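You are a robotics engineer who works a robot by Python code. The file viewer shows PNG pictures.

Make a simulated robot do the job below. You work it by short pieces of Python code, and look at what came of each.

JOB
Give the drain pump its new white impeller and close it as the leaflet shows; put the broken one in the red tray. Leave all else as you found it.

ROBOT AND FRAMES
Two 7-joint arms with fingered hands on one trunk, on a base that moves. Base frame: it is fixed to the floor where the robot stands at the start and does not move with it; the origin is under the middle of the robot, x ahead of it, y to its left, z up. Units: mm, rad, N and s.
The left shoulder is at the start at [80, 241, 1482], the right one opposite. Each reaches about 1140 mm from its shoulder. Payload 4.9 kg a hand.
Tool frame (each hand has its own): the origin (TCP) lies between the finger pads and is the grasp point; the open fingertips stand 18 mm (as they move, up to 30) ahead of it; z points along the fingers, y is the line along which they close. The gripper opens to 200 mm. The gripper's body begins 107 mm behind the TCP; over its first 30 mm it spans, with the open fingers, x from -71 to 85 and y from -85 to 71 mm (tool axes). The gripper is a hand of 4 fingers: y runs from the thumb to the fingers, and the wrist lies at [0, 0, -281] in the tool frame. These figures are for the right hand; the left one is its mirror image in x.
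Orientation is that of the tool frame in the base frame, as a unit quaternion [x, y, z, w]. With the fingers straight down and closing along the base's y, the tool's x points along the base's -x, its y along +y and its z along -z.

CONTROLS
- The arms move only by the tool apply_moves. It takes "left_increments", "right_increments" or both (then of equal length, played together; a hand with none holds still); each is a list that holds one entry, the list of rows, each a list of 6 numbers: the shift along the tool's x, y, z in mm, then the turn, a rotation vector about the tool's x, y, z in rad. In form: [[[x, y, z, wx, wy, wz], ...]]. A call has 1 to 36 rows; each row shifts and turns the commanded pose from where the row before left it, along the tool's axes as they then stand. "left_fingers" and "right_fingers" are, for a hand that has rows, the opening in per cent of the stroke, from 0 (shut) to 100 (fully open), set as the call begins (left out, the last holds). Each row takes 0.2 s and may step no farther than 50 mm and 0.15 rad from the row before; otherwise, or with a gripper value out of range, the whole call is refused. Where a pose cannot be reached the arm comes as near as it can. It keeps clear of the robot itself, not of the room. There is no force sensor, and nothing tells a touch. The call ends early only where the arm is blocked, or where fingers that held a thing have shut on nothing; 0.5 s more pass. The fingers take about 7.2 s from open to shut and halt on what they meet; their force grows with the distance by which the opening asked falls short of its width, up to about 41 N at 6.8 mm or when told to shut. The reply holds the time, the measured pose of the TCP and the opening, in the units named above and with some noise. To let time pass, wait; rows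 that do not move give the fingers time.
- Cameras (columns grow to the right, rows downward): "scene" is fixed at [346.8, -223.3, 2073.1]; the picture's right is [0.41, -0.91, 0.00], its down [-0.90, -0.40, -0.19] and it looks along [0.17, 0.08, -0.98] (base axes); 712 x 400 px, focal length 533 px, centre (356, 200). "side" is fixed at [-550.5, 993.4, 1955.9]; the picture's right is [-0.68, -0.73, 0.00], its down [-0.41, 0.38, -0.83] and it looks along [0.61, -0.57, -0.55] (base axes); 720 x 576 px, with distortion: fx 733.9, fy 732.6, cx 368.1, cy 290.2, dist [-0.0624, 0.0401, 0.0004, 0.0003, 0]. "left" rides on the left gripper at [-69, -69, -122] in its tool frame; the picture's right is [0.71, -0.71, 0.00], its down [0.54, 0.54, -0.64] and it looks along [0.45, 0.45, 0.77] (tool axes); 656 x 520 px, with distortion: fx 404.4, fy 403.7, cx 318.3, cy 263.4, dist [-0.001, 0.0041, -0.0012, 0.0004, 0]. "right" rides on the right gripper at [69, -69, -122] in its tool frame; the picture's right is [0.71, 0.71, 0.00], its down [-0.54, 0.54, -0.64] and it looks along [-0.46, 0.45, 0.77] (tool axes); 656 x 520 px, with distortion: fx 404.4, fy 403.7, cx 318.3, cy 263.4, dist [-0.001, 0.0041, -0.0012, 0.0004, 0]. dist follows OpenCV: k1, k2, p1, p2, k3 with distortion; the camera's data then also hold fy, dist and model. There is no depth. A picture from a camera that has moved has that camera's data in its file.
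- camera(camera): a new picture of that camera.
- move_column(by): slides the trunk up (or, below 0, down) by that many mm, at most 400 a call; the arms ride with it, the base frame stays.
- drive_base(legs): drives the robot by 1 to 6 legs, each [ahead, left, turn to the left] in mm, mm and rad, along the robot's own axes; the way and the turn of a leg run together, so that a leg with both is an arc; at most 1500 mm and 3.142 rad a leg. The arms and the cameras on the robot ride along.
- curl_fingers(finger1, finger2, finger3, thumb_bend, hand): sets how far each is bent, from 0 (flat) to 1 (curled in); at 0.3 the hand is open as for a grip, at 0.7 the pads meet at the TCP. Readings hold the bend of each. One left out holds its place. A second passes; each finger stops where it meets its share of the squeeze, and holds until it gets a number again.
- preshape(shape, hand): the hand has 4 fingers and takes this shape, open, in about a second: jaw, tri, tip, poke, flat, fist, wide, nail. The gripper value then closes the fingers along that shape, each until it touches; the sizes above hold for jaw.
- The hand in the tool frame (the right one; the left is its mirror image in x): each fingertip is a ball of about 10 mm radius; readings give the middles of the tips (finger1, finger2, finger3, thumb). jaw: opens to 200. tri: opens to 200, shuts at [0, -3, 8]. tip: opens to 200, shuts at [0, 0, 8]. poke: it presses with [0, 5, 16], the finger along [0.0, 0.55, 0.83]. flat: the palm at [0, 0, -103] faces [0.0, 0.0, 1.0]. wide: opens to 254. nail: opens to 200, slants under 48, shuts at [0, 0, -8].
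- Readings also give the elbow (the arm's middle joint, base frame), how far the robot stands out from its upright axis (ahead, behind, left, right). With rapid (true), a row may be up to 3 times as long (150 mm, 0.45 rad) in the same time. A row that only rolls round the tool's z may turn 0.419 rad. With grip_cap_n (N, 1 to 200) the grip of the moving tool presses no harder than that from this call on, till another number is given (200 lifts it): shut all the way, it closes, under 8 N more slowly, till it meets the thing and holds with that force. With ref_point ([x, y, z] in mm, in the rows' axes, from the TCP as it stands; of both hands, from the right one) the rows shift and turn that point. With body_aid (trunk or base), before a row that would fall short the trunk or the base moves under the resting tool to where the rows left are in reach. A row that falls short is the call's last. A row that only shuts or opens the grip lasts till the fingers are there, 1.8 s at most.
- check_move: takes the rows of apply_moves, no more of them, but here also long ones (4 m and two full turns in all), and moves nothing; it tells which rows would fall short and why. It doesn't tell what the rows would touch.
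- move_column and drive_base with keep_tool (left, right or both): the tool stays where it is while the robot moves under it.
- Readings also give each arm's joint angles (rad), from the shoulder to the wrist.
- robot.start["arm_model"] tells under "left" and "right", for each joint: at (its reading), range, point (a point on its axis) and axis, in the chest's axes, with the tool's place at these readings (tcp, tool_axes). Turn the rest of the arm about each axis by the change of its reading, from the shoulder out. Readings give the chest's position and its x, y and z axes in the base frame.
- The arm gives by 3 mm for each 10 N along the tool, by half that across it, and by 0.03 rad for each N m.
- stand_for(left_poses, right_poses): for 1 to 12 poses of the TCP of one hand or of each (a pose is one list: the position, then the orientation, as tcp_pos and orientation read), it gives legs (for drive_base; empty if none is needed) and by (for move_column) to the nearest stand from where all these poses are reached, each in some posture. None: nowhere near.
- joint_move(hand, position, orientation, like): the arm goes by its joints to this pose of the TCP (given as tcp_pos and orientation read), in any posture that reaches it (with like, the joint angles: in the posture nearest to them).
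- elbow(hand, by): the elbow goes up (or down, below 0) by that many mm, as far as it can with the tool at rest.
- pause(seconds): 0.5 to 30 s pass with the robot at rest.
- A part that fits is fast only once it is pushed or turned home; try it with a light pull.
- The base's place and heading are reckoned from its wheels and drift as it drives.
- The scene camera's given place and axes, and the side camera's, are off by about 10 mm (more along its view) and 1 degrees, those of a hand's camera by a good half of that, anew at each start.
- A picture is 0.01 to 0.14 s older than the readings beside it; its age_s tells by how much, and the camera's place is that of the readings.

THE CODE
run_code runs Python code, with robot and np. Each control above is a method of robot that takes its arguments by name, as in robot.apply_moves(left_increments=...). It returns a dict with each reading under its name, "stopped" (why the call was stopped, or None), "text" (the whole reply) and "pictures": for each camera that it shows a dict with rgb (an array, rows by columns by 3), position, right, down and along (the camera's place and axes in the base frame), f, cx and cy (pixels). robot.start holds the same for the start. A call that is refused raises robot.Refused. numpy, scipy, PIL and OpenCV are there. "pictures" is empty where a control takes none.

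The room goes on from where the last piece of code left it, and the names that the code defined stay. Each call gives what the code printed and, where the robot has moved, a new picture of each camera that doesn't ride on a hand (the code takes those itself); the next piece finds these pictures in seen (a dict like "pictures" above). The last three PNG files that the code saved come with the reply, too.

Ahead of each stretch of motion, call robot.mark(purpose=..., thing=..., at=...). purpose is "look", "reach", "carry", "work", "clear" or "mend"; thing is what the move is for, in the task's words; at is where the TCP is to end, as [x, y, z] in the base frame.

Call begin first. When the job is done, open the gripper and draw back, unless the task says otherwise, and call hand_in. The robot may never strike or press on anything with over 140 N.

Request:
begin()

```text
The code runs in /workdir/runs/start0.
time_s: 0.0
left_tcp_pos: [794.6, 198.2, 1098.4]
left_orientation: [-0.001, 1.0, 0.001, -0.001]
left_gripper_width: 200.0
left_shape: jaw
left_bend: [0.3, 0.3, 0.3, 0.3]
left_fingertips: [[-109.4, 0.3, 7.2], [-0.1, 110.8, 8.2], [109.7, 0.2, 8.0], [0.3, -109.8, 7.3]]
left_joint angles: [-0.712, 1.246, 1.375, 1.388, -1.21, -1.691, 0.951]
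left_elbow: [427.3, -5.9, 1346.5]
right_tcp_pos: [519.2, -727.6, 1048.9]
right_orientation: [0.0, 1.0, 0.001, -0.001]
right_gripper_width: 199.8
right_shape: jaw
right_bend: [0.3, 0.3, 0.3, 0.3]
right_fingertips: [[109.0, -0.6, 8.3], [-0.5, 108.7, 7.4], [-108.9, -0.6, 8.1], [-0.2, -110.0, 7.1]]
right_joint angles: [0.079, 1.121, 1.412, 1.574, 2.03, 1.714, -0.012]
right_elbow: [480.9, -314.2, 1294.4]
trunk travel left (down, up): [-500.0, 340.0]
robot x, y, heading: [-2.5, 1.3, -0.002]
stands out: [914.0, 300.0, 348.0, 849.0]
chest position: [8.1, -3.1, 1481.7]
chest axes: [[1.0, 0.0, -0.0053], [0.0, 1.0, 0.0021], [0.0053, -0.0021, 1.0]]
at 0 s; pictures: scene, side
```

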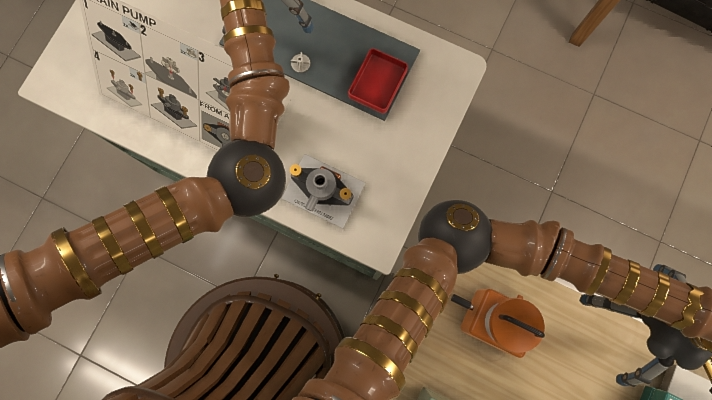

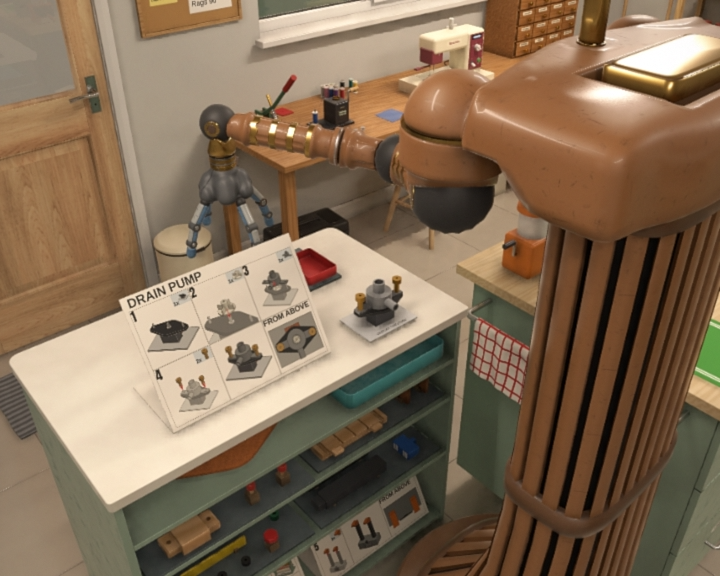

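```python
from PIL import Image
import cv2, json
print(robot.start.keys())
print(robot.start['text'][:3000])
print(json.dumps(robot.start['arm_model'],default=str)[:4000])
def save(p,name,box=None,s=1):
    im=Image.fromarray(p['rgb'] if isinstance(p,dict) else p)
    if box: im=im.crop(box)
    if s!=1: im=im.resize((int(im.width*s),int(im.height*s)),Image.LANCZOS)
    im.save(name)
P0=robot.start['pictures']
for k,v in P0.items(): print(k,{a:b for a,b in v.items() if a!='rgb'})
L0=robot.camera(camera='left')['pictures']['left']
R0=robot.camera(camera='right')['pictures']['right']
print({a:b for a,b in L0.items() if a!='rgb'})
save(L0,'l.png');save(R0,'r.png')
save(P0['side'],'leaf.png',(110,220,350,440),5)
```

```text
dict_keys(['stopped', 'text', 'time_s', 'left_tcp_pos', 'left_orientation', 'left_gripper_width', 'left_shape', 'left_bend', 'left_fingertips', 'left_joint angles', 'left_elbow', 'right_tcp_pos', 'right_orientation', 'right_gripper_width', 'right_shape', 'right_bend', 'right_fingertips', 'right_joint angles', 'right_elbow', 'trunk travel left (down, up)', 'robot x, y, heading', 'stands out', 'chest position', 'chest axes', 'pictures', 'arm_model'])
time_s: 0.0
left_tcp_pos: [794.6, 198.2, 1098.4]
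left_orientation: [-0.001, 1.0, 0.001, -0.001]
left_gripper_width: 200.0
left_shape: jaw
left_bend: [0.3, 0.3, 0.3, 0.3]
left_fingertips: [[-109.4, 0.3, 7.2], [-0.1, 110.8, 8.2], [109.7, 0.2, 8.0], [0.3, -109.8, 7.3]]
left_joint angles: [-0.712, 1.246, 1.375, 1.388, -1.21, -1.691, 0.951]
left_elbow: [427.3, -5.9, 1346.5]
right_tcp_pos: [519.2, -727.6, 1048.9]
right_orientation: [0.0, 1.0, 0.001, -0.001]
right_gripper_width: 199.8
right_shape: jaw
right_bend: [0.3, 0.3, 0.3, 0.3]
right_fingertips: [[109.0, -0.6, 8.3], [-0.5, 108.7, 7.4], [-108.9, -0.6, 8.1], [-0.2, -110.0, 7.1]]
right_joint angles: [0.079, 1.121, 1.412, 1.574, 2.03, 1.714, -0.012]
right_elbow: [480.9, -314.2, 1294.4]
trunk travel left (down, up): [-500.0, 340.0]
robot x, y, heading: [-2.5, 1.3, -0.002]
stands out: [914.0, 300.0, 348.0, 849.0]
chest position: [8.1, -3.1, 1481.7]
chest axes: [[1.0, 0.0, -0.0053], [0.0, 1.0, 0.0021], [0.0053, -0.0021, 1.0]]
{"left": {"at": [-0.71262, 1.24582, 1.37584, 1.38754, -1.20969, -1.6907, 0.95051], "range": [[-1.8675, 1.8675], [-1.15192, 2.16421], [-2.56563, 2.56563], [0.03491, 2.56563], [-2.86234, 2.86234], [-2.00713, 2.00713], [-3.00197, 3.00197]], "point": [[71.6, 244.3, 110.3], [72.2, 244.0, 0.0], [168.6, 160.8, -42.1], [422.0, -4.3, -132.8], [552.7, 41.4, -130.4], [779.1, 203.5, -95.2], [779.8, 203.3, -165.2]], "axis": [[-0.0053, 0.0021, 1.0], [-0.6539, -0.7566, -0.0019], [-0.7186, 0.6203, 0.3143], [0.1054, -0.3495, 0.931], [-0.8068, -0.5774, -0.1254], [0.5811, -0.8138, 0.0082], [-0.0095, 0.0032, 0.9999]], "slides": [false, false, false, false, false, false, false], "tcp": [781.8, 202.6, -375.9], "tool_axes": [[-1.0, 0.0001, -0.0095], [0.0001, 1.0, -0.0032], [0.0095, -0.0032, -0.9999]]}, "right": {"at": [0.07889, 1.11998, 1.41197, 1.57481, 2.03052, 1.71444, -0.01222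], "range": [[-1.8675, 1.8675], [-1.15192, 2.16421], [-2.56563, 2.56563], [0.03491, 2.56563], [-2.86234, 2.86234], [-2.00713, 2.00713], [-3.00197, 3.00197]], "point": [[71.6, -237.6, 111.3], [72.2, -237.9, 1.0], [192.9, -247.5, -56.8], [474.1, -310.9, -185.7], [509.5, -444.7, -184.2], [505.8, -722.4, -143.2], [506.5, -722.6, -213.2]], "axis": [[0.0053, -0.0021, -1.0], [-0.0788, -0.9969, 0.0017], [0.8996, -0.0718, -0.4309], [-0.4367, -0.1257, -0.8908], [-0.0134, -0.9892, 0.1461], [0.9999, -0.0121, 0.0096], [0.0096, -0.0032, -0.9999]], "slides": [false, false, false, false, false, false, false], "tcp": [508.5, -723.3, -423.9], "tool_axes": [[-1.0, -0.0002, -0.0096], [-0.0001, 1.0, -0.0032], [0.0096, -0.0032, -0.9999]]}}
scene {'position': array([ 346.8, -223.3, 2073.1]), 'right': array([ 0.4067, -0.9136,  0.    ]), 'down': array([-0.8969, -0.3993, -0.19  ]), 'along': array([ 0.1736,  0.0773, -0.9818]), 'f': 533.3, 'cx': 356.0, 'cy': 200.0, 'age_s': 0.034}
right {'position': array([ 450.1, -796.4, 1171. ]), 'right': array([-0.7071,  0.7071,  0.0031]), 'down': array([0.5427, 0.5399, 0.6435]), 'along': array([ 0.4533,  0.4566, -0.7655]), 'f': 404.4, 'cx': 318.3, 'cy': 263.4, 'fy': 403.7, 'dist': array([-0.001 ,  0.0041, -0.0012,  0.0004,  0.    ]), 'model': 'radial', 'age_s': 0.047}
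left {'position': array([ 862.4,  127.7, 1221.6]), 'right': array([-0.7067, -0.7075,  0.0015]), 'down': array([-0.5409,  0.5414,  0.6437]), 'along': array([-0.4562,  0.4541, -0.7653]), 'f': 404.4, 'cx': 318.3, 'cy': 263.4, 'fy': 403.7, 'dist': array([-0.001 ,  0.0041, -0.0012,  0.0004,  0.    ]), 'model': 'radial', 'age_s': 0.025}
side {'position': array([-550.5,  993.4, 1955.9]), 'right': array([-0.6806, -0.7326,  0.    ]), 'down': array([-0.4065,  0.3776, -0.8319]), 'along': array([ 0.6095, -0.5662, -0.5549]), 'f': 733.9, 'cx': 368.1, 'cy': 290.2, 'fy': 732.6, 'dist': array([-0.0624,  0.0401,  0.0004,  0.0003,  0.    ]), 'model': 'radial', 'age_s': 0.03}
{'position': array([ 862.4,  127.7, 1221.6]), 'right': array([-0.7067, -0.7075,  0.0015]), 'down': array([-0.5409,  0.5414,  0.6437]), 'along': array([-0.4562,  0.4541, -0.7653]), 'f': 404.4, 'cx': 318.3, 'cy': 263.4, 'fy': 403.7, 'dist': array([-0.001 ,  0.0041, -0.0012,  0.0004,  0.    ]), 'model': 'radial', 'age_s': 0.025}
at 0 s; pictures: l.png, r.png, leaf.png
```

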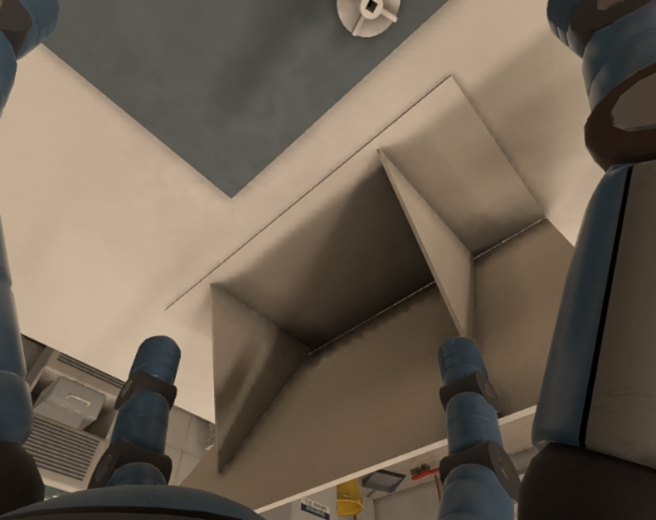

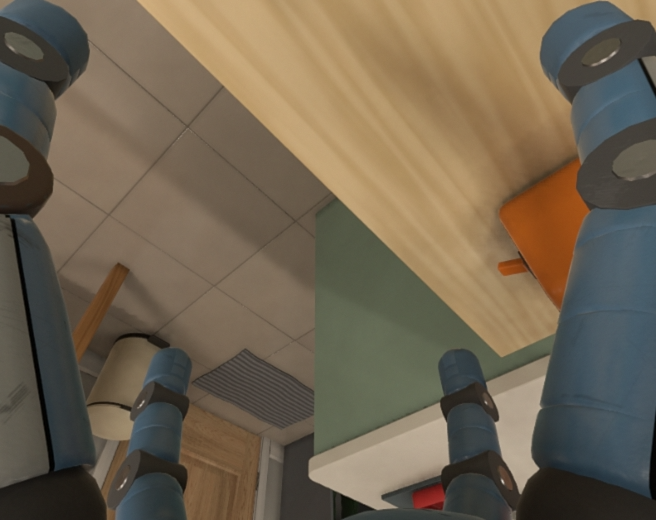

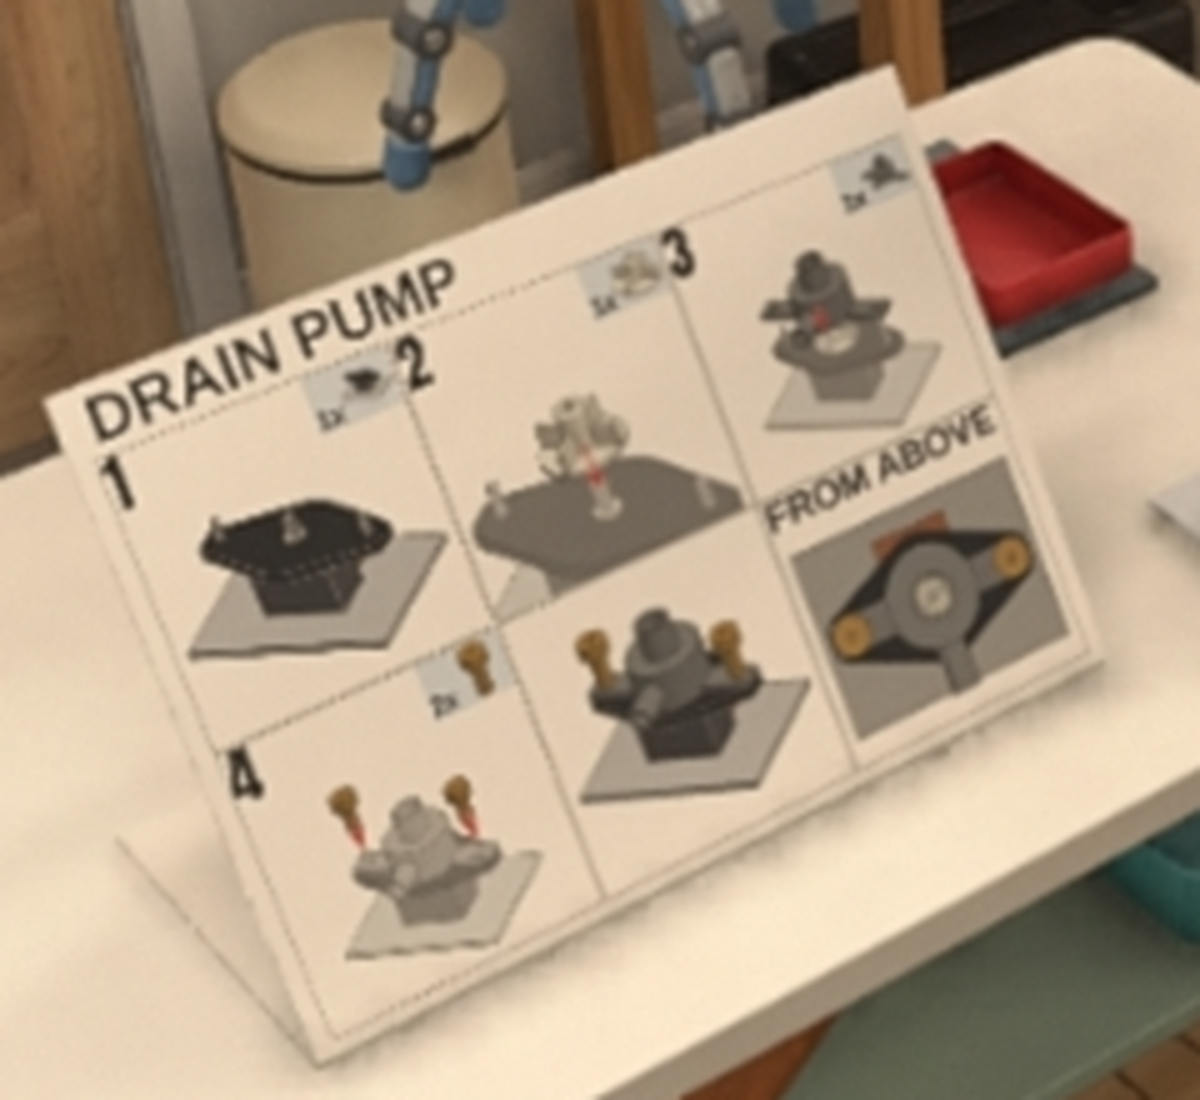

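```python
def avg(cam,n=8):
    ps=[robot.camera(camera=cam)['pictures'][cam] for _ in range(n)]
    p=dict(ps[-1]); p['rgb']=np.mean([q['rgb'].astype(float) for q in ps],0).round().astype(np.uint8); return p
SC=avg('scene');SI=avg('side')
save(SC,'a.png',(270,140,380,240),9)
save(SI,'b.png',(330,260,430,350),10)
save(SC,'c.png',(70,0,250,160),6)
```

```text
at 0 s; pictures: a.png, b.png, c.png
```

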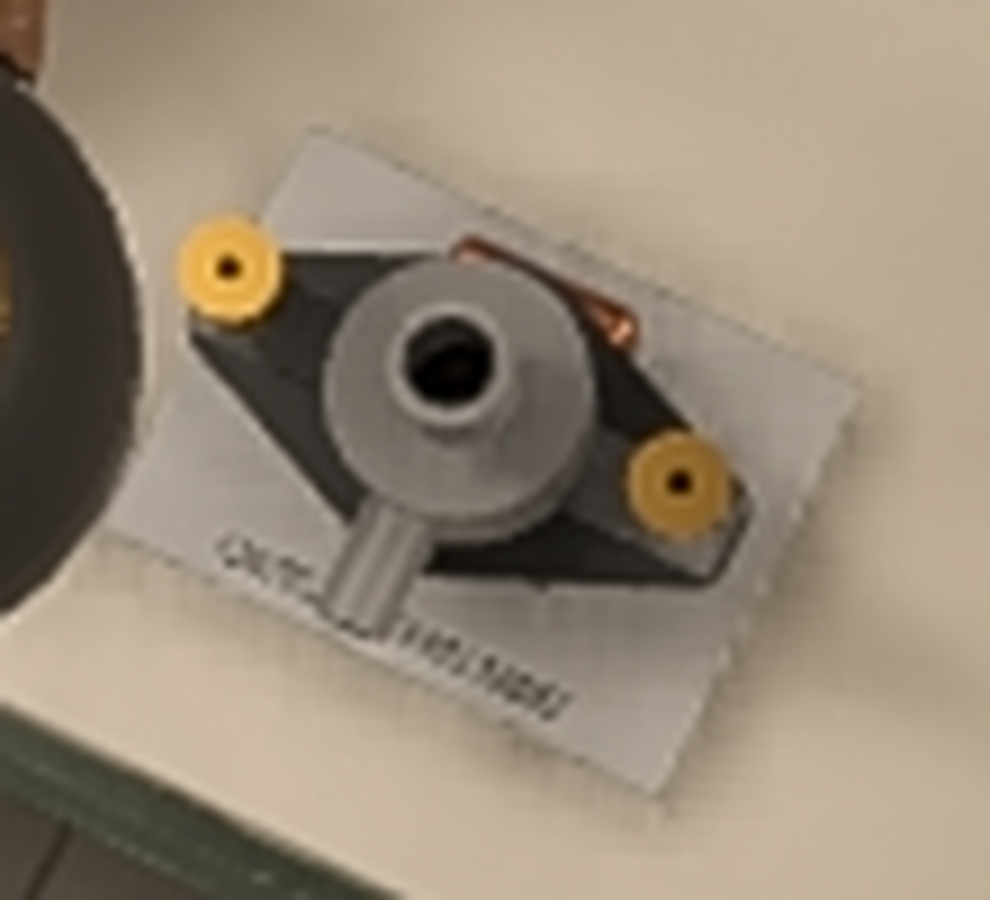

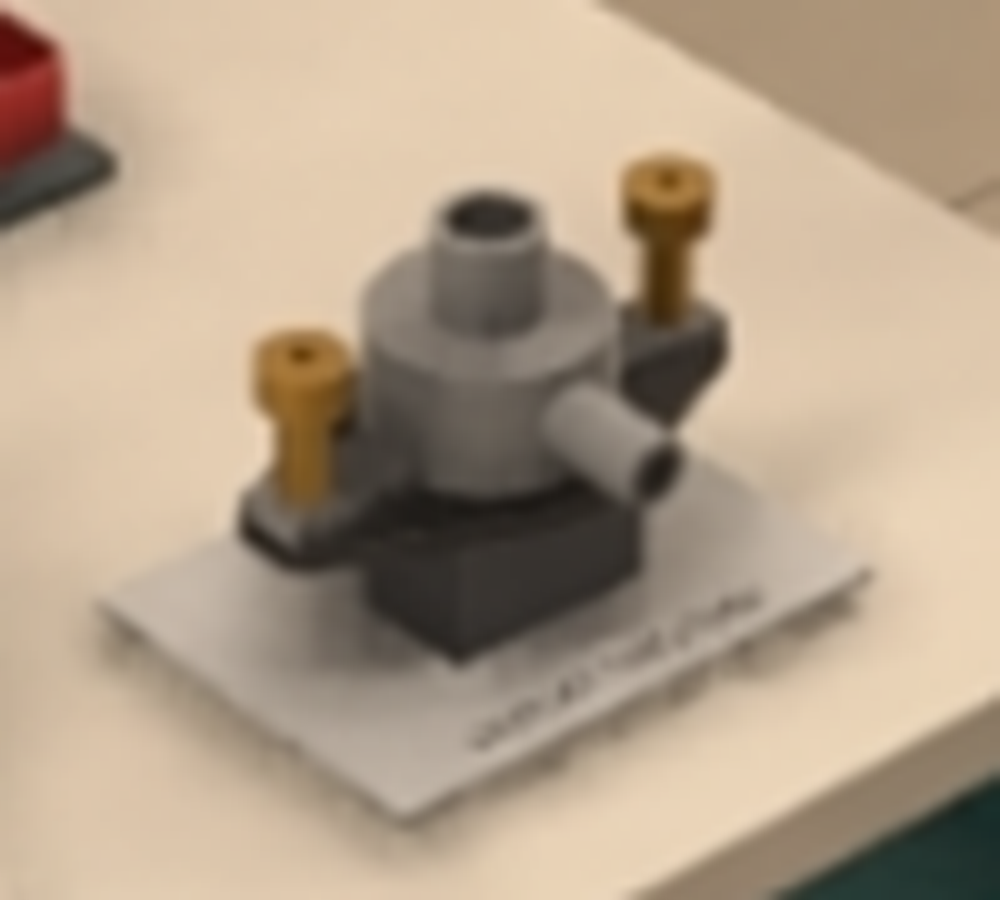

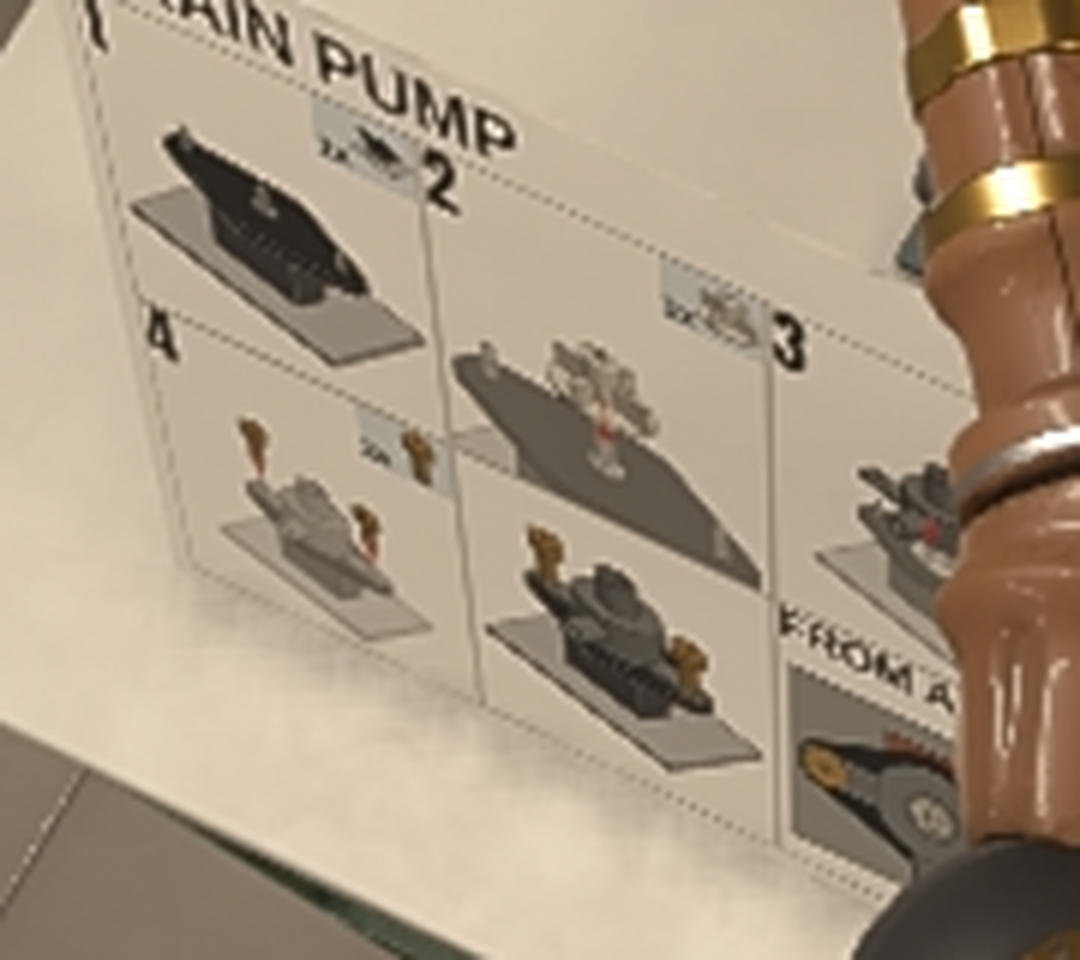

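```python
from scipy.spatial.transform import Rotation as Rot
np.set_printoptions(precision=2,suppress=True,linewidth=160)
def Kd(p):
    return np.array([[p['f'],0,p['cx']],[0,p.get('fy',p['f']),p['cy']],[0,0,1.]]), np.array(p.get('dist',np.zeros(5)),float)
def Rc(p):
    M=np.array([p['right'],p['down'],p['along']],float).T
    u,s,vt=np.linalg.svd(M); return u@vt
def ray(p,uv):
    K,d=Kd(p); x=cv2.undistortPoints(np.array([[uv]],float),K,d)[0,0]
    v=Rc(p)@np.array([x[0],x[1],1]); return np.array(p['position'],float),v/np.linalg.norm(v)
def onz(p,uv,z):
    o,v=ray(p,uv); return o+v*(z-o[2])/v[2]
def proj(p,X):
    K,d=Kd(p); X=np.atleast_2d(np.array(X,float)); Y=(X-p['position'])@Rc(p)
    return cv2.projectPoints(Y,np.zeros(3),np.zeros(3),K,d)[0][:,0]
def tri(obs):
    A=np.zeros((3,3));b=np.zeros(3);rs=[ray(p,uv) for p,uv in obs]
    for o,v in rs:
        M=np.eye(3)-np.outer(v,v);A+=M;b+=M@o
    X=np.linalg.solve(A,b)
    return X,[round(float(np.linalg.norm(np.cross(X-o,v))),2) for o,v in rs]
a=lambda x,y:(270+x/9-.5,140+y/9-.5)
b=lambda x,y:(330+x/10-.5,260+y/10-.5)
for n,u,v in [('nutL',a(229,267),b(302,354)),('nutR',a(680,483),b(668,179)),('inlet',a(449,362),b(489,215)),('plate near right',a(655,795),b(874,570)),('plate far left',a(315,127),b(98,600)),('outlet',a(352,620),b(660,468))]:
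    print(n,*tri([(SC,u),(SI,v)]))
save(SC,'a.png',(270,20,430,130),7)
save(L0,'b.png',(320,0,420,60),10)
save(SI,'c.png',(280,220,480,360),6)
```

```text
nutL [547.44   8.18 960.44] [5.37, 5.37]
nutR [ 543.   -111.8   960.38] [5.62, 5.62]
inlet [544.94 -51.81 975.23] [5.35, 5.35]
plate near right [ 483.88 -129.34  861.56] [6.19, 6.19]
plate far left [608.32  24.13 862.42] [5.82, 5.82]
outlet [484.57 -50.81 930.79] [6.54, 6.54]
at 0 s; pictures: a.png, b.png, c.png
```

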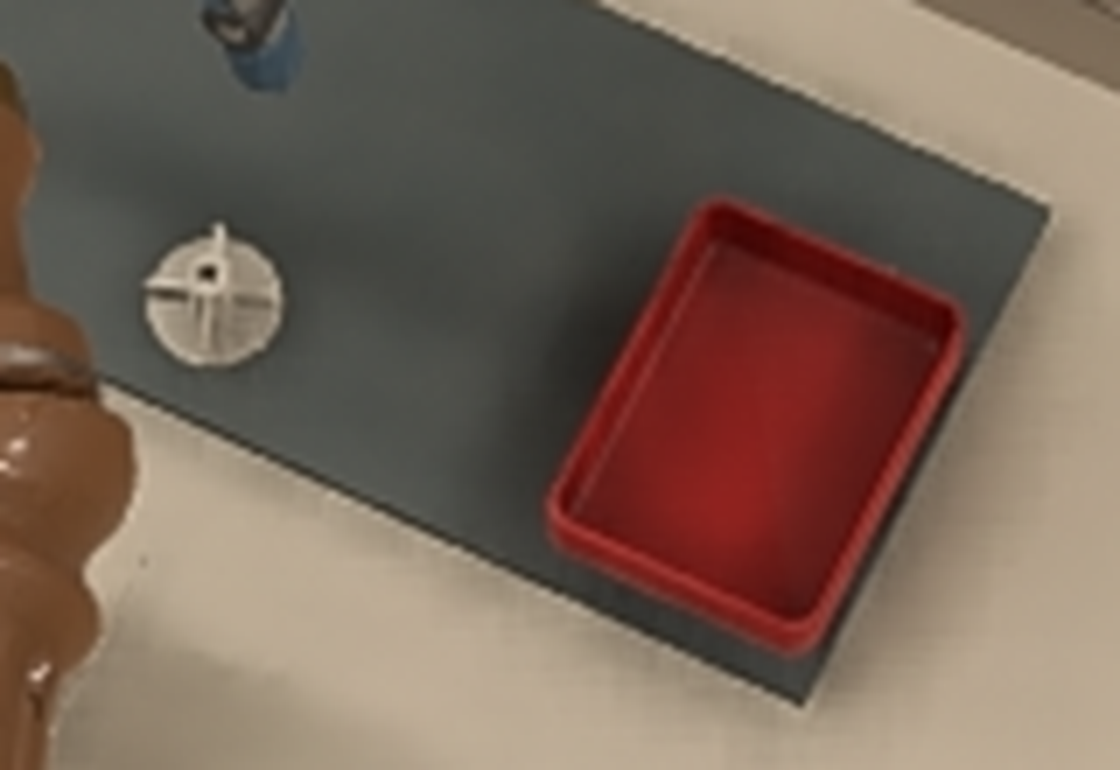

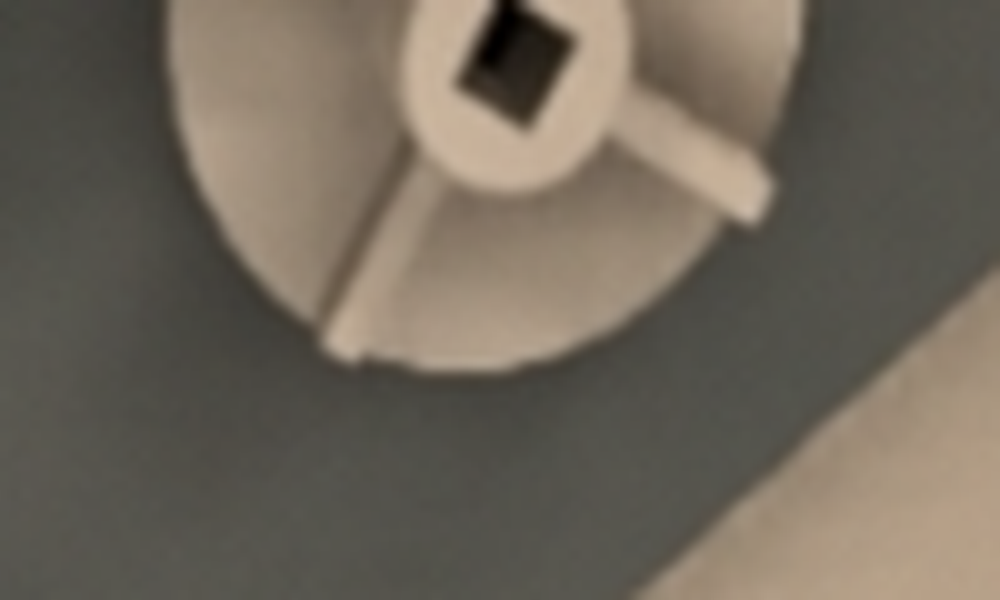

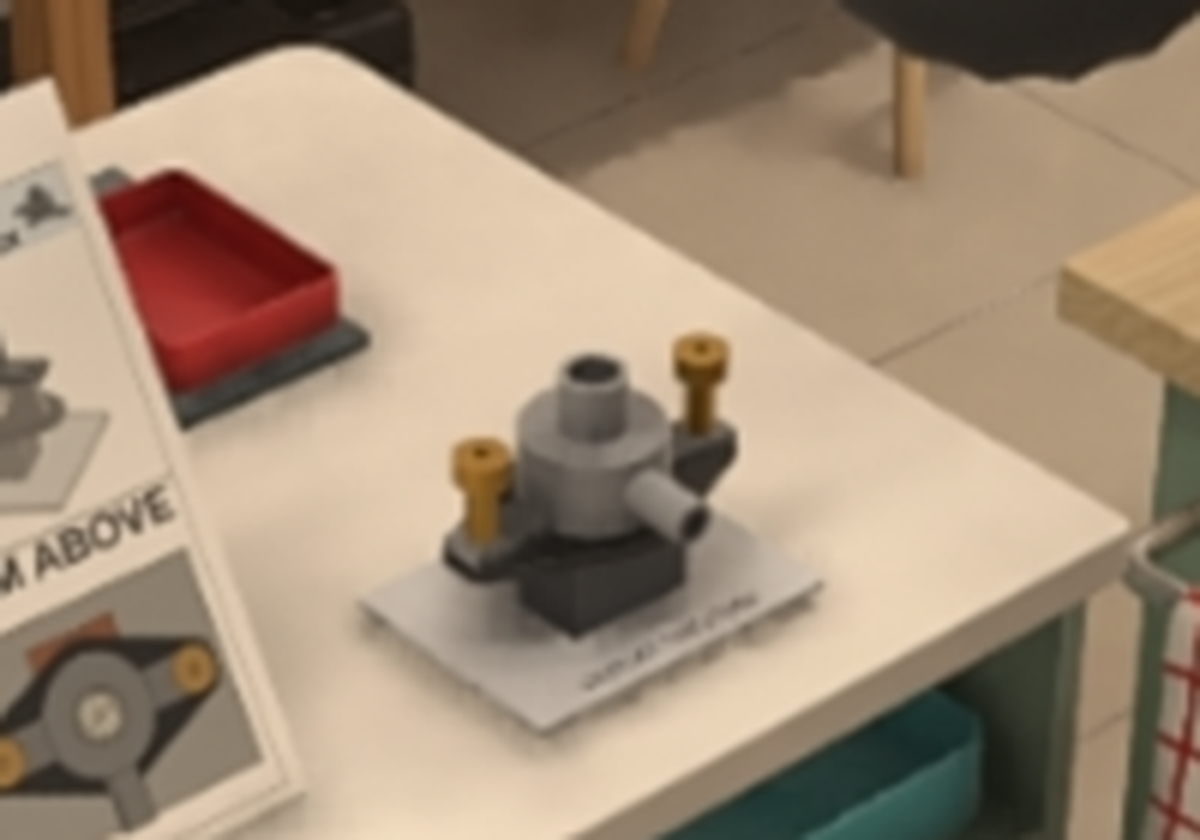

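```python
AM=robot.start['arm_model']
S=dict(robot.start)
def fk(hand,q,st=None):
    st=st or S
    m=AM[hand]; T=np.eye(4); pts=[]
    for i in range(7):
        ax=np.array(m['axis'][i]);ax=ax/np.linalg.norm(ax);p=np.array(m['point'][i])
        pts.append(T[:3,:3]@p+T[:3,3])
        R=Rot.from_rotvec(ax*(q[i]-m['at'][i])).as_matrix();Ti=np.eye(4);Ti[:3,:3]=R;Ti[:3,3]=p-R@p;T=T@Ti
    C=np.array(st['chest axes']).T;c=np.array(st['chest position'])
    tcp=T[:3,:3]@np.array(m['tcp'])+T[:3,3];R=T[:3,:3]@np.array(m['tool_axes']).T
    return C@tcp+c,C@R,[C@p+c for p in pts]
for h in ['left','right']:
    t,R,pts=fk(h,S[h+'_joint angles']);print(t,pts[3],pts[5])
from scipy.optimize import least_squares
def Rdown(yaw): return Rot.from_euler('z',yaw).as_matrix()@np.diag([-1.,1,-1])
def ik(hand,pos,R,q3,q0):
    lo,hi=np.array(AM[hand]['range']).T
    def f(q):
        t,Rq,_=fk(hand,q); return np.r_[(t-pos)/300,Rot.from_matrix(Rq@R.T).as_rotvec(),(q[2]-q3)*.3]
    r=least_squares(f,np.clip(q0,lo+.01,hi-.01),bounds=(lo,hi));return r.x,r.cost
for h in ['left','right']:
    q=np.array(S[h+'_joint angles'])
    for q3 in [1.8,1.4,1,.5,0,-.5,-1,-1.4]:
        q,c=ik(h,np.array([545,-52,960]),Rdown(0),q3,q);print(h,q3,q,round(c,4),fk(h,q)[2][3])
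lf=lambda x,y:(110+x/5-.5,220+y/5-.5)
print('leaflet bottom right',onz(SI,lf(1103,662),860),'bottom left',onz(SI,lf(322,1065),860))
for z in [1040,1060,1080,1100]: print(z,onz(SI,lf(892,65),z),onz(SI,lf(45,400),z))
print('stand base corners',onz(L0,(452,75),860),onz(L0,(167,309),860),onz(L0,(546,217),860))
c=lambda x,y:(270+x/7-.5,20+y/7-.5)
print('imp',tri([(SC,c(207,272)),(L0,(371.2,5.7))]),onz(SC,c(214,302),864))
for u in [(712,195),(968,312),(808,640),(545,520)]: print('tray',onz(SC,c(*u),890))
for u in [(803,705),(1050,210)]: print('mat',onz(SC,c(*u),862))
print('mat',onz(L0,(233,197),862))
print('table',onz(SC,(388,274),858),onz(SC,(487,60),858))
print('blender',tri([(SC,(520,325)),(SI,(530,205))]))
```

```text
[ 788.    200.91 1102.59] [ 429.57   -6.93 1346.76] [ 786.68  201.05 1383.31]
[ 514.86 -725.6  1053.9 ] [ 481.4  -313.67 1293.25] [ 513.53 -725.25 1334.62]
left 1.8 [-1.49  1.19  1.8   1.8  -1.15 -1.45  1.19] 0.0 [ 151.94 -166.75 1307.7 ]
left 1.4 [-1.51  0.73  1.4   1.8  -0.76 -1.85  1.48] 0.0 [ 139.32  -60.32 1154.07]
left 1 [-1.35  0.48  1.04  1.8  -0.46 -2.01  1.73] 0.0001 [ 163.8    28.21 1095.26]
left 0.5 [-1.02  0.31  0.55  1.81 -0.18 -2.01  1.98] 0.0031 [ 187.2   108.47 1066.27]
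left 0 [-0.56  0.26  0.    1.81 -0.   -2.01  2.13] 0.004 [ 211.49  158.23 1060.38]
left -0.5 [-0.11  0.31 -0.55  1.81  0.18 -2.01  2.29] 0.0032 [ 245.88  201.59 1066.25]
left -1 [ 0.23  0.48 -1.04  1.8   0.46 -2.01  2.53] 0.0001 [ 308.26  257.38 1095.25]
left -1.4 [ 0.39  0.73 -1.4   1.8   0.76 -1.85  2.79] 0.0 [ 377.53  317.61 1154.02]
right 1.8 [-1.42  1.11  1.8   1.94  2.08  1.54  0.99] 0.0 [ 180.85  144.07 1273.51]
right 1.4 [-1.44  0.58  1.4   1.94  2.51  1.97  1.37] 0.0 [ 154.39    3.72 1112.52]
right 1 [-1.35  0.42  1.19  1.92  2.69  2.01  1.55] 0.0031 [ 159.7   -58.24 1079.27]
right 0.5 [-1.1   0.26  0.78  1.9   2.86  2.01  1.77] 0.0118 [ 171.57 -127.01 1057.06]
right 0 [-0.85  0.21  0.42  1.89  2.86  2.01  1.87] 0.0282 [ 178.86 -154.99 1052.14]
right -0.5 [-0.37  0.11 -0.18  1.99  2.86  2.01  1.99] 0.0461 [ 162.19 -201.06 1042.02]
right -1 [ 1.73 -1.15 -1.29  1.95  2.07  1.48  0.96] 0.0041 [ 183.3   151.7  1289.66]
right -1.4 [ 1.7  -1.02 -1.4   1.94  2.14  1.62  1.04] 0.0 [ 171.07  127.72 1241.92]
leaflet bottom right [520.03 122.89 860.  ] bottom left [536.02 539.3  860.  ]
1040 [ 789.92   27.75 1040.  ] [ 805.93  490.54 1040.  ]
1060 [ 760.65   48.84 1060.  ] [ 776.31  501.52 1060.  ]
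1080 [ 731.38   69.92 1080.  ] [ 746.69  512.5  1080.  ]
1100 [ 702.11   91.01 1100.  ] [ 717.07  523.48 1100.  ]
stand base corners [713.76 117.   860.  ] [730.46 534.89 860.  ] [520.81 125.18 860.  ]
imp (array([808.21, 130.71, 904.74]), [1.82, 1.82]) [815.94 134.35 864.  ]
tray [910.56 -12.16 890.  ]
tray [ 906.68 -108.78  890.  ]
tray [ 776.99 -105.72  890.  ]
tray [780.   -8.2 890. ]
mat [ 765.12 -110.63  862.  ]
mat [ 966.77 -117.36  862.  ]
mat [772.33 339.95 862.  ]
table [ 435.43 -263.    858.  ] [1010.41 -278.46  858.  ]
blender (array([ 435.38, -514.54, 1063.3 ]), [1.98, 1.98])
at 0 s; pictures: none, as the robot has not moved
```

```python
o,v1=ray(L0,(258,510));_,v2=ray(L0,(535,409));n=np.cross(v1,v2)
for u in [lf(892,65),lf(45,400)]:
    o2,v=ray(SI,u);print(o2+v*((o-o2)@n)/(v@n))
r=robot.camera(camera='left');print(r['text'])
q=np.array(S['left_joint angles'])
way=[((815,30,1100),-0.4,1.2),((740,-70,1060),-1.9,0),((570,-105,1085),-4.2,-1.8)]
Q=[q]
for p,y,q3 in way:
    q0=Q[-1].copy()
    p0,R0_,_=fk('left',q0);y0=0 if len(Q)==1 else way[len(Q)-2][1]
    q=q0
    for s in np.linspace(0,1,8)[1:]:
        q,cst=ik('left',p0+(np.array(p)-p0)*s,Rdown(y0+(y-y0)*s),q0[2]+(q3-q0[2])*s,q)
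    Q.append(q);print(q,cst)
    for s in np.linspace(0,1,5):
        t,R,pts=fk('left',q0+(q-q0)*s);print('   ',t,R[:,2],pts[3])
save(SI,'a.png',(160,90,300,270),6)
save(SI,'b.png',(110,220,350,440),5)
```

```text
[ 668.31  115.36 1123.1 ]
[ 686.28  534.89 1120.79]
taken
[-0.78  1.21  1.2   1.13 -1.08 -1.73  0.93] 9.350043300944859e-28
    [ 788.    200.91 1102.59] [ 0. -0. -1.] [ 429.57   -6.93 1346.76]
    [ 802.08  159.51 1104.57] [ 0.01 -0.   -1.  ] [ 424.17  -13.01 1344.23]
    [ 811.31  116.79 1104.89] [ 0.01 -0.   -1.  ] [ 418.61  -19.02 1341.68]
    [ 815.61   73.4  1103.39] [ 0.01 -0.   -1.  ] [ 412.87  -24.96 1339.11]
    [ 815.   30. 1100.] [ 0.  0. -1.] [ 406.97  -30.81 1336.52]
[-0.44  0.78  0.    1.25 -0.   -2.01  0.11] 0.0006209687689815274
    [ 815.   30. 1100.] [ 0.  0. -1.] [ 406.97  -30.81 1336.52]
    [ 844.48   36.01 1130.16] [ 0.11 -0.   -0.99] [ 415.06    2.05 1301.43]
    [ 845.76   12.61 1136.43] [ 0.16 -0.01 -0.99] [ 415.12   34.17 1265.45]
    [ 814.47  -29.05 1110.34] [ 0.13 -0.02 -0.99] [ 406.93   65.21 1228.63]
    [ 746.53  -73.08 1053.88] [ 0.01 -0.01 -1.  ] [ 390.24   94.84 1191.54]
[ 0.22  1.54 -1.8   1.77  1.49 -1.35 -1.07] 6.700392775959558e-27
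    [ 746.53  -73.08 1053.88] [ 0.01 -0.01 -1.  ] [ 390.24   94.84 1191.54]
    [ 783.74 -193.81 1226.07] [ 0.32 -0.22 -0.92] [ 449.77  117.36 1258.43]
    [ 725.86 -271.56 1289.33] [ 0.37 -0.34 -0.86] [ 493.85  161.54 1325.76]
    [ 643.32 -253.79 1215.55] [ 0.24 -0.27 -0.93] [ 519.96  223.08 1392.  ]
    [ 570. -105. 1085.] [-0.  0. -1.] [ 525.27  296.97 1458.3 ]
at 0 s; pictures: a.png, b.png
```

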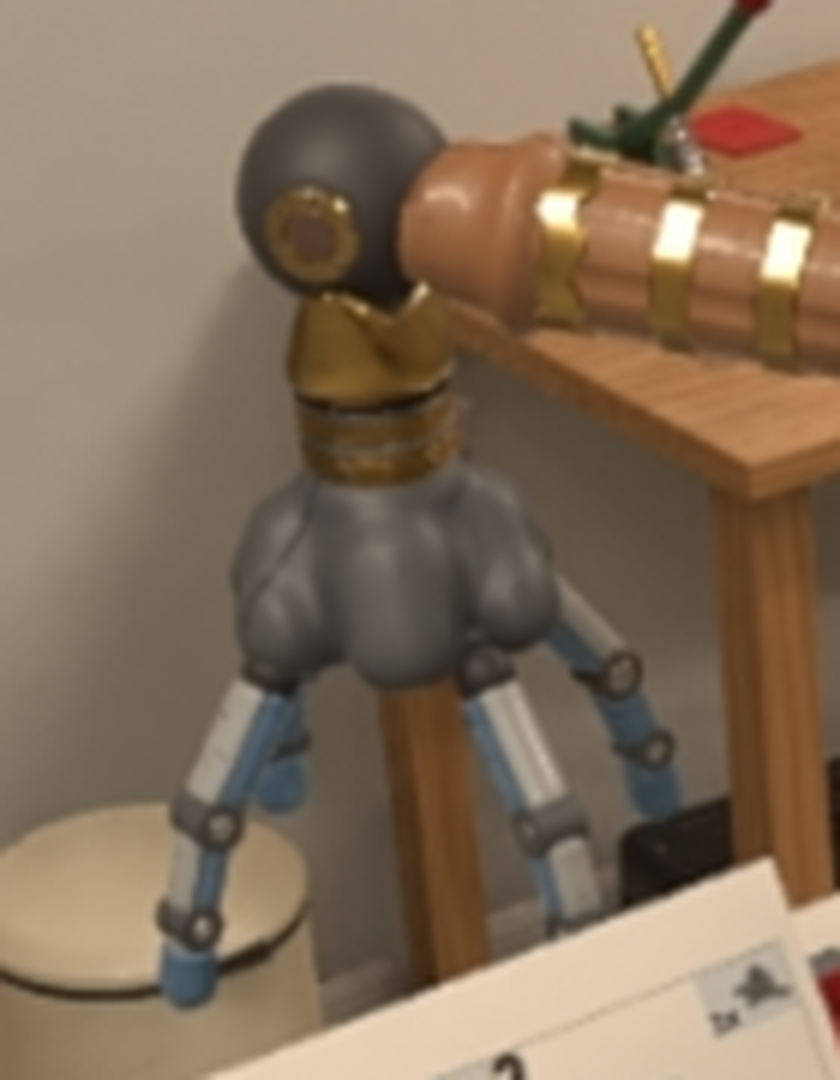

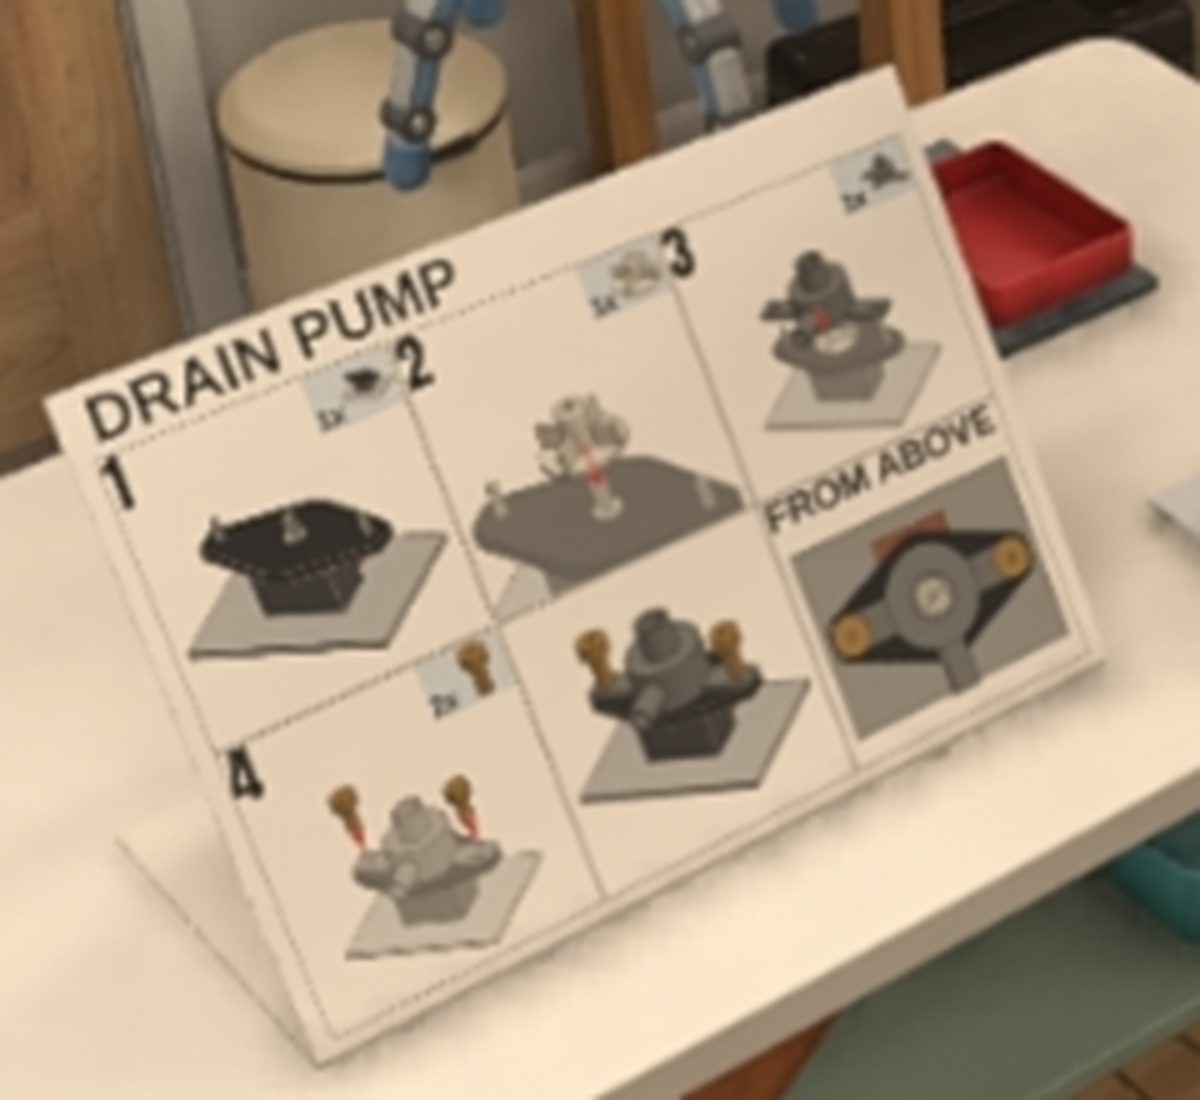

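```python
CMD={'p':np.array([794.6,198.2,1098.4]),'R':Rdown(0),'yaw':0.}
LOG=[]
def upd(r,show=True):
    for k,v in r.items():
        if k not in('pictures','text'): S[k]=v
    LOG.append({k:v for k,v in r.items() if k not in('pictures','text')})
    if show:
        R=Rot.from_quat(S['left_orientation']).as_matrix()
        print('t',S['time_s'],'stop',r.get('stopped'),'pos',np.array(S['left_tcp_pos']),'err',np.array(S['left_tcp_pos'])-CMD['p'],'rot err(mrad)',1000*Rot.from_matrix(R@CMD['R'].T).as_rotvec(),'w',S['left_gripper_width'],'q',np.array(S['left_joint angles']))
    return r
def rows_from(poses):
    p,R=CMD['p'].copy(),CMD['R'].copy();rows=[]
    for pn,Rn in poses:
        rows.append([float(x) for x in np.r_[R.T@(pn-p),Rot.from_matrix(R.T@Rn).as_rotvec()]]);p,R=pn,Rn
    return rows
def path(wps,step=35,astep=.14,smooth=True):
    # wps: list of (x,y,z,yaw); rounded corners, eased ends
    P=np.array([np.r_[CMD['p'],CMD['yaw']]]+[np.array(w,float) for w in wps])
    seg=[max(np.linalg.norm(d[:3])/step,abs(d[3])/astep,1e-6) for d in np.diff(P,axis=0)]
    T=np.r_[0,np.cumsum(seg)];n=max(1,int(np.ceil(T[-1])))
    X=np.array([np.interp(np.linspace(0,T[-1],n+1),T,P[:,i]) for i in range(4)]).T
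    if smooth and n>2:
        Y=np.vstack([X[:1],X,X[-1:]]);X=np.vstack([X[:1],(Y[1:-1]+Y[2:])/2])
    return X[1:]
def play(X,fingers=None,show=True,**kw):
    r=None
    for i in range(0,len(X),36):
        ch=X[i:i+36];poses=[(np.array(x[:3],float),Rdown(x[3])) for x in ch]
        args=dict(left_increments=[rows_from(poses)],**kw)
        if fingers is not None and i==0: args['left_fingers']=fingers
        r=robot.apply_moves(**args)
        CMD['p'],CMD['R']=poses[-1];CMD['yaw']=float(ch[-1][3]);upd(r,show)
        if r.get('stopped'): print(r['text']);break
    return r
def go(wps,fingers=None,step=35,astep=.14,smooth=True,**kw): return play(path(wps,step,astep,smooth),fingers,**kw)
V={}
def shot(name,n=4):
    p=avg('left',n);p['tcp']=np.array(S['left_tcp_pos']);p['quat']=np.array(S['left_orientation']);p['cmd']=(CMD['p'].copy(),CMD['R'].copy());p['tips']=np.array(S['left_fingertips']);V[name]=p;return p
shot('v0')
robot.mark(purpose='reach',thing='right thumb nut of the drain pump',at=[543,-112,964])
r=go([(825,192,1099,0),(830,120,1095,-.25),(815,20,1085,-.65)],fingers=24)
print(r['text']);print(r['pictures'].keys())
save(shot('v1'),'a.png')
```

```text
t 2.7 stop None pos [ 811.9   22.7 1086.2] err [-3.1  2.7  1.2] rot err(mrad) [0.64 1.9  4.6 ] w 51.0 q [-0.83  1.23  1.29  1.16 -1.15 -1.67  0.66]
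time_s: 2.7
left_tcp_pos: [811.9, 22.7, 1086.2]
left_orientation: [0.317, 0.948, 0.0, -0.001]
left_gripper_width: 51.0
left_shape: jaw
left_bend: [0.63, 0.63, 0.63, 0.59]
left_fingertips: [[-28.2, -0.2, 6.1], [1.0, 28.1, 6.1], [27.1, 0.4, 5.7], [-0.4, -34.0, 7.3]]
left_joint angles: [-0.826, 1.234, 1.293, 1.159, -1.147, -1.672, 0.663]
left_elbow: [397.7, -46.5, 1343.8]
right_tcp_pos: [519.4, -727.5, 1049.1]
right_orientation: [0.0, 1.0, 0.001, -0.001]
right_gripper_width: 199.8
right_shape: jaw
right_bend: [0.3, 0.3, 0.3, 0.3]
right_fingertips: [[109.0, -0.6, 8.3], [-0.5, 108.7, 7.4], [-108.9, -0.6, 8.1], [-0.2, -110.0, 7.1]]
right_joint angles: [0.079, 1.121, 1.412, 1.574, 2.028, 1.716, -0.012]
right_elbow: [481.1, -315.2, 1294.1]
left joints allow a turn about the tool's z of: [4.538, -2.269]
trunk travel left (down, up): [-500.0, 340.0]
robot x, y, heading: [-2.5, 1.3, -0.002]
stands out: [886.0, 300.0, 348.0, 848.0]
chest position: [7.1, -4.0, 1480.8]
chest axes: [[1.0, 0.0, -0.0051], [0.0001, 1.0, 0.0025], [0.0051, -0.0025, 1.0]]
dict_keys([])
at 3 s; pictures: scene, side, a.png
```

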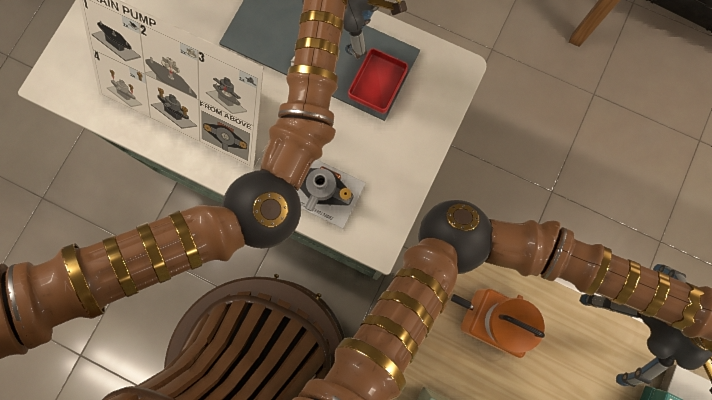

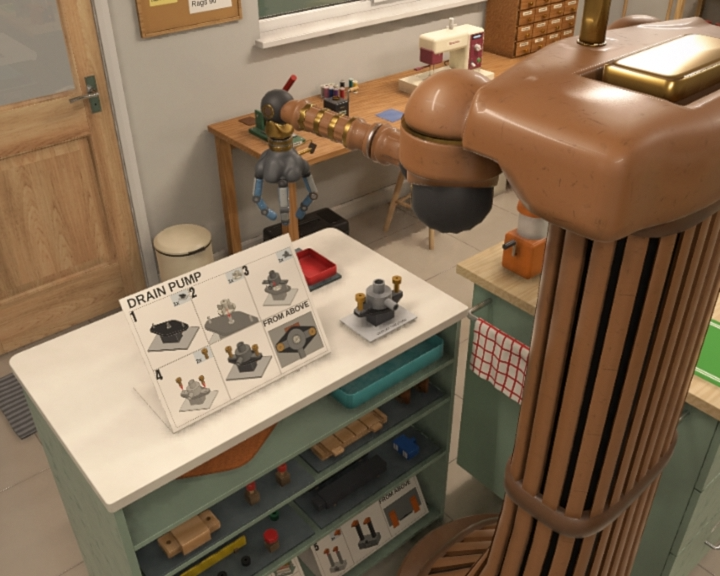

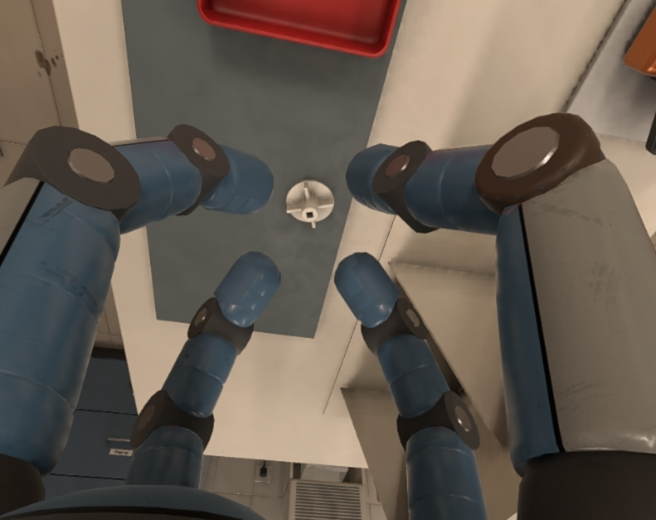

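```python
SC1=avg('scene');save(SC1,'b.png',(90,20,270,170),6)
SI1=avg('side')
q0=np.array(S['left_joint angles']);p0,_,_=fk('left',q0);y0=CMD['yaw']
p,y,q3=(735,-85,1040),-2.1,-1.0
q=q0
for s in np.linspace(0,1,12)[1:]:
    q,cst=ik('left',p0+(np.array(p)-p0)*s,Rdown(y0+(y-y0)*s),q0[2]+(q3-q0[2])*s,q)
print(q,cst)
for s in np.linspace(0,1,7):
    t,R,pts=fk('left',q0+(q-q0)*s);print('   ',t,R[:,2],pts[3])
try:
    r=robot.joint_move(hand='left',position=list(map(float,p)),orientation=Rot.from_matrix(Rdown(y)).as_quat().tolist(),like=q.tolist())
    CMD.update(p=np.array(p,float),R=Rdown(y),yaw=y);upd(r);print(r['text'])
    save(shot('v2'),'a.png')
except robot.Refused as e: print(e)
```

```text
[ 0.04  0.98 -1.    1.24  0.8  -1.81  0.39] 5.872893739059858e-25
    [ 806.46   24.3  1089.83] [ 0. -0. -1.] [ 397.16  -46.03 1343.93]
    [ 895.95   43.79 1203.31] [ 0.28 -0.03 -0.96] [ 429.77   -2.15 1338.95]
    [ 937.91   25.02 1290.28] [ 0.45 -0.07 -0.89] [ 453.07   41.79 1330.44]
    [ 939.2   -23.18 1319.64] [ 0.51 -0.11 -0.85] [ 467.92   85.68 1317.23]
    [ 905.96  -75.56 1277.37] [ 0.45 -0.14 -0.88] [ 474.79  129.9  1298.95]
    [ 838.81 -102.55 1173.67] [ 0.27 -0.11 -0.96] [ 473.58  174.95 1276.08]
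    [ 735.  -85. 1040.] [-0. -0. -1.] [ 463.86  220.91 1249.84]
t 8.7 stop None pos [ 734.5  -83.6 1040.7] err [-0.5  1.4  0.7] rot err(mrad) [0.   0.   5.63] w 48.8 q [ 0.05  0.96 -0.98  1.28  0.78 -1.83  0.4 ]
time_s: 8.7
left_tcp_pos: [734.5, -83.6, 1040.7]
left_orientation: [0.866, 0.5, 0.0, 0.0]
left_gripper_width: 48.8
left_shape: jaw
left_bend: [0.61, 0.6, 0.6, 0.6]
left_fingertips: [[-33.4, 0.1, 8.2], [0.3, 33.9, 7.3], [34.0, 0.0, 7.6], [0.0, -34.6, 8.5]]
left_joint angles: [0.049, 0.958, -0.984, 1.278, 0.782, -1.834, 0.401]
left_elbow: [460.0, 225.8, 1243.5]
right_tcp_pos: [519.5, -727.4, 1049.0]
right_orientation: [0.0, 1.0, 0.001, -0.001]
right_gripper_width: 199.8
right_shape: jaw
right_bend: [0.3, 0.3, 0.3, 0.3]
right_fingertips: [[109.0, -0.6, 8.3], [-0.5, 108.7, 7.4], [-108.9, -0.6, 8.1], [-0.2, -110.0, 7.1]]
right_joint angles: [0.08, 1.121, 1.412, 1.573, 2.028, 1.716, -0.012]
right_elbow: [478.2, -315.1, 1294.6]
trunk travel left (down, up): [-500.0, 340.0]
robot x, y, heading: [-2.5, 1.3, -0.002]
stands out: [814.0, 300.0, 320.0, 848.0]
chest position: [8.3, -3.0, 1481.3]
chest axes: [[1.0, 0.0, -0.0052], [0.0, 1.0, 0.002], [0.0052, -0.002, 1.0]]
at 9 s; pictures: scene, side, b.png, a.png
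```

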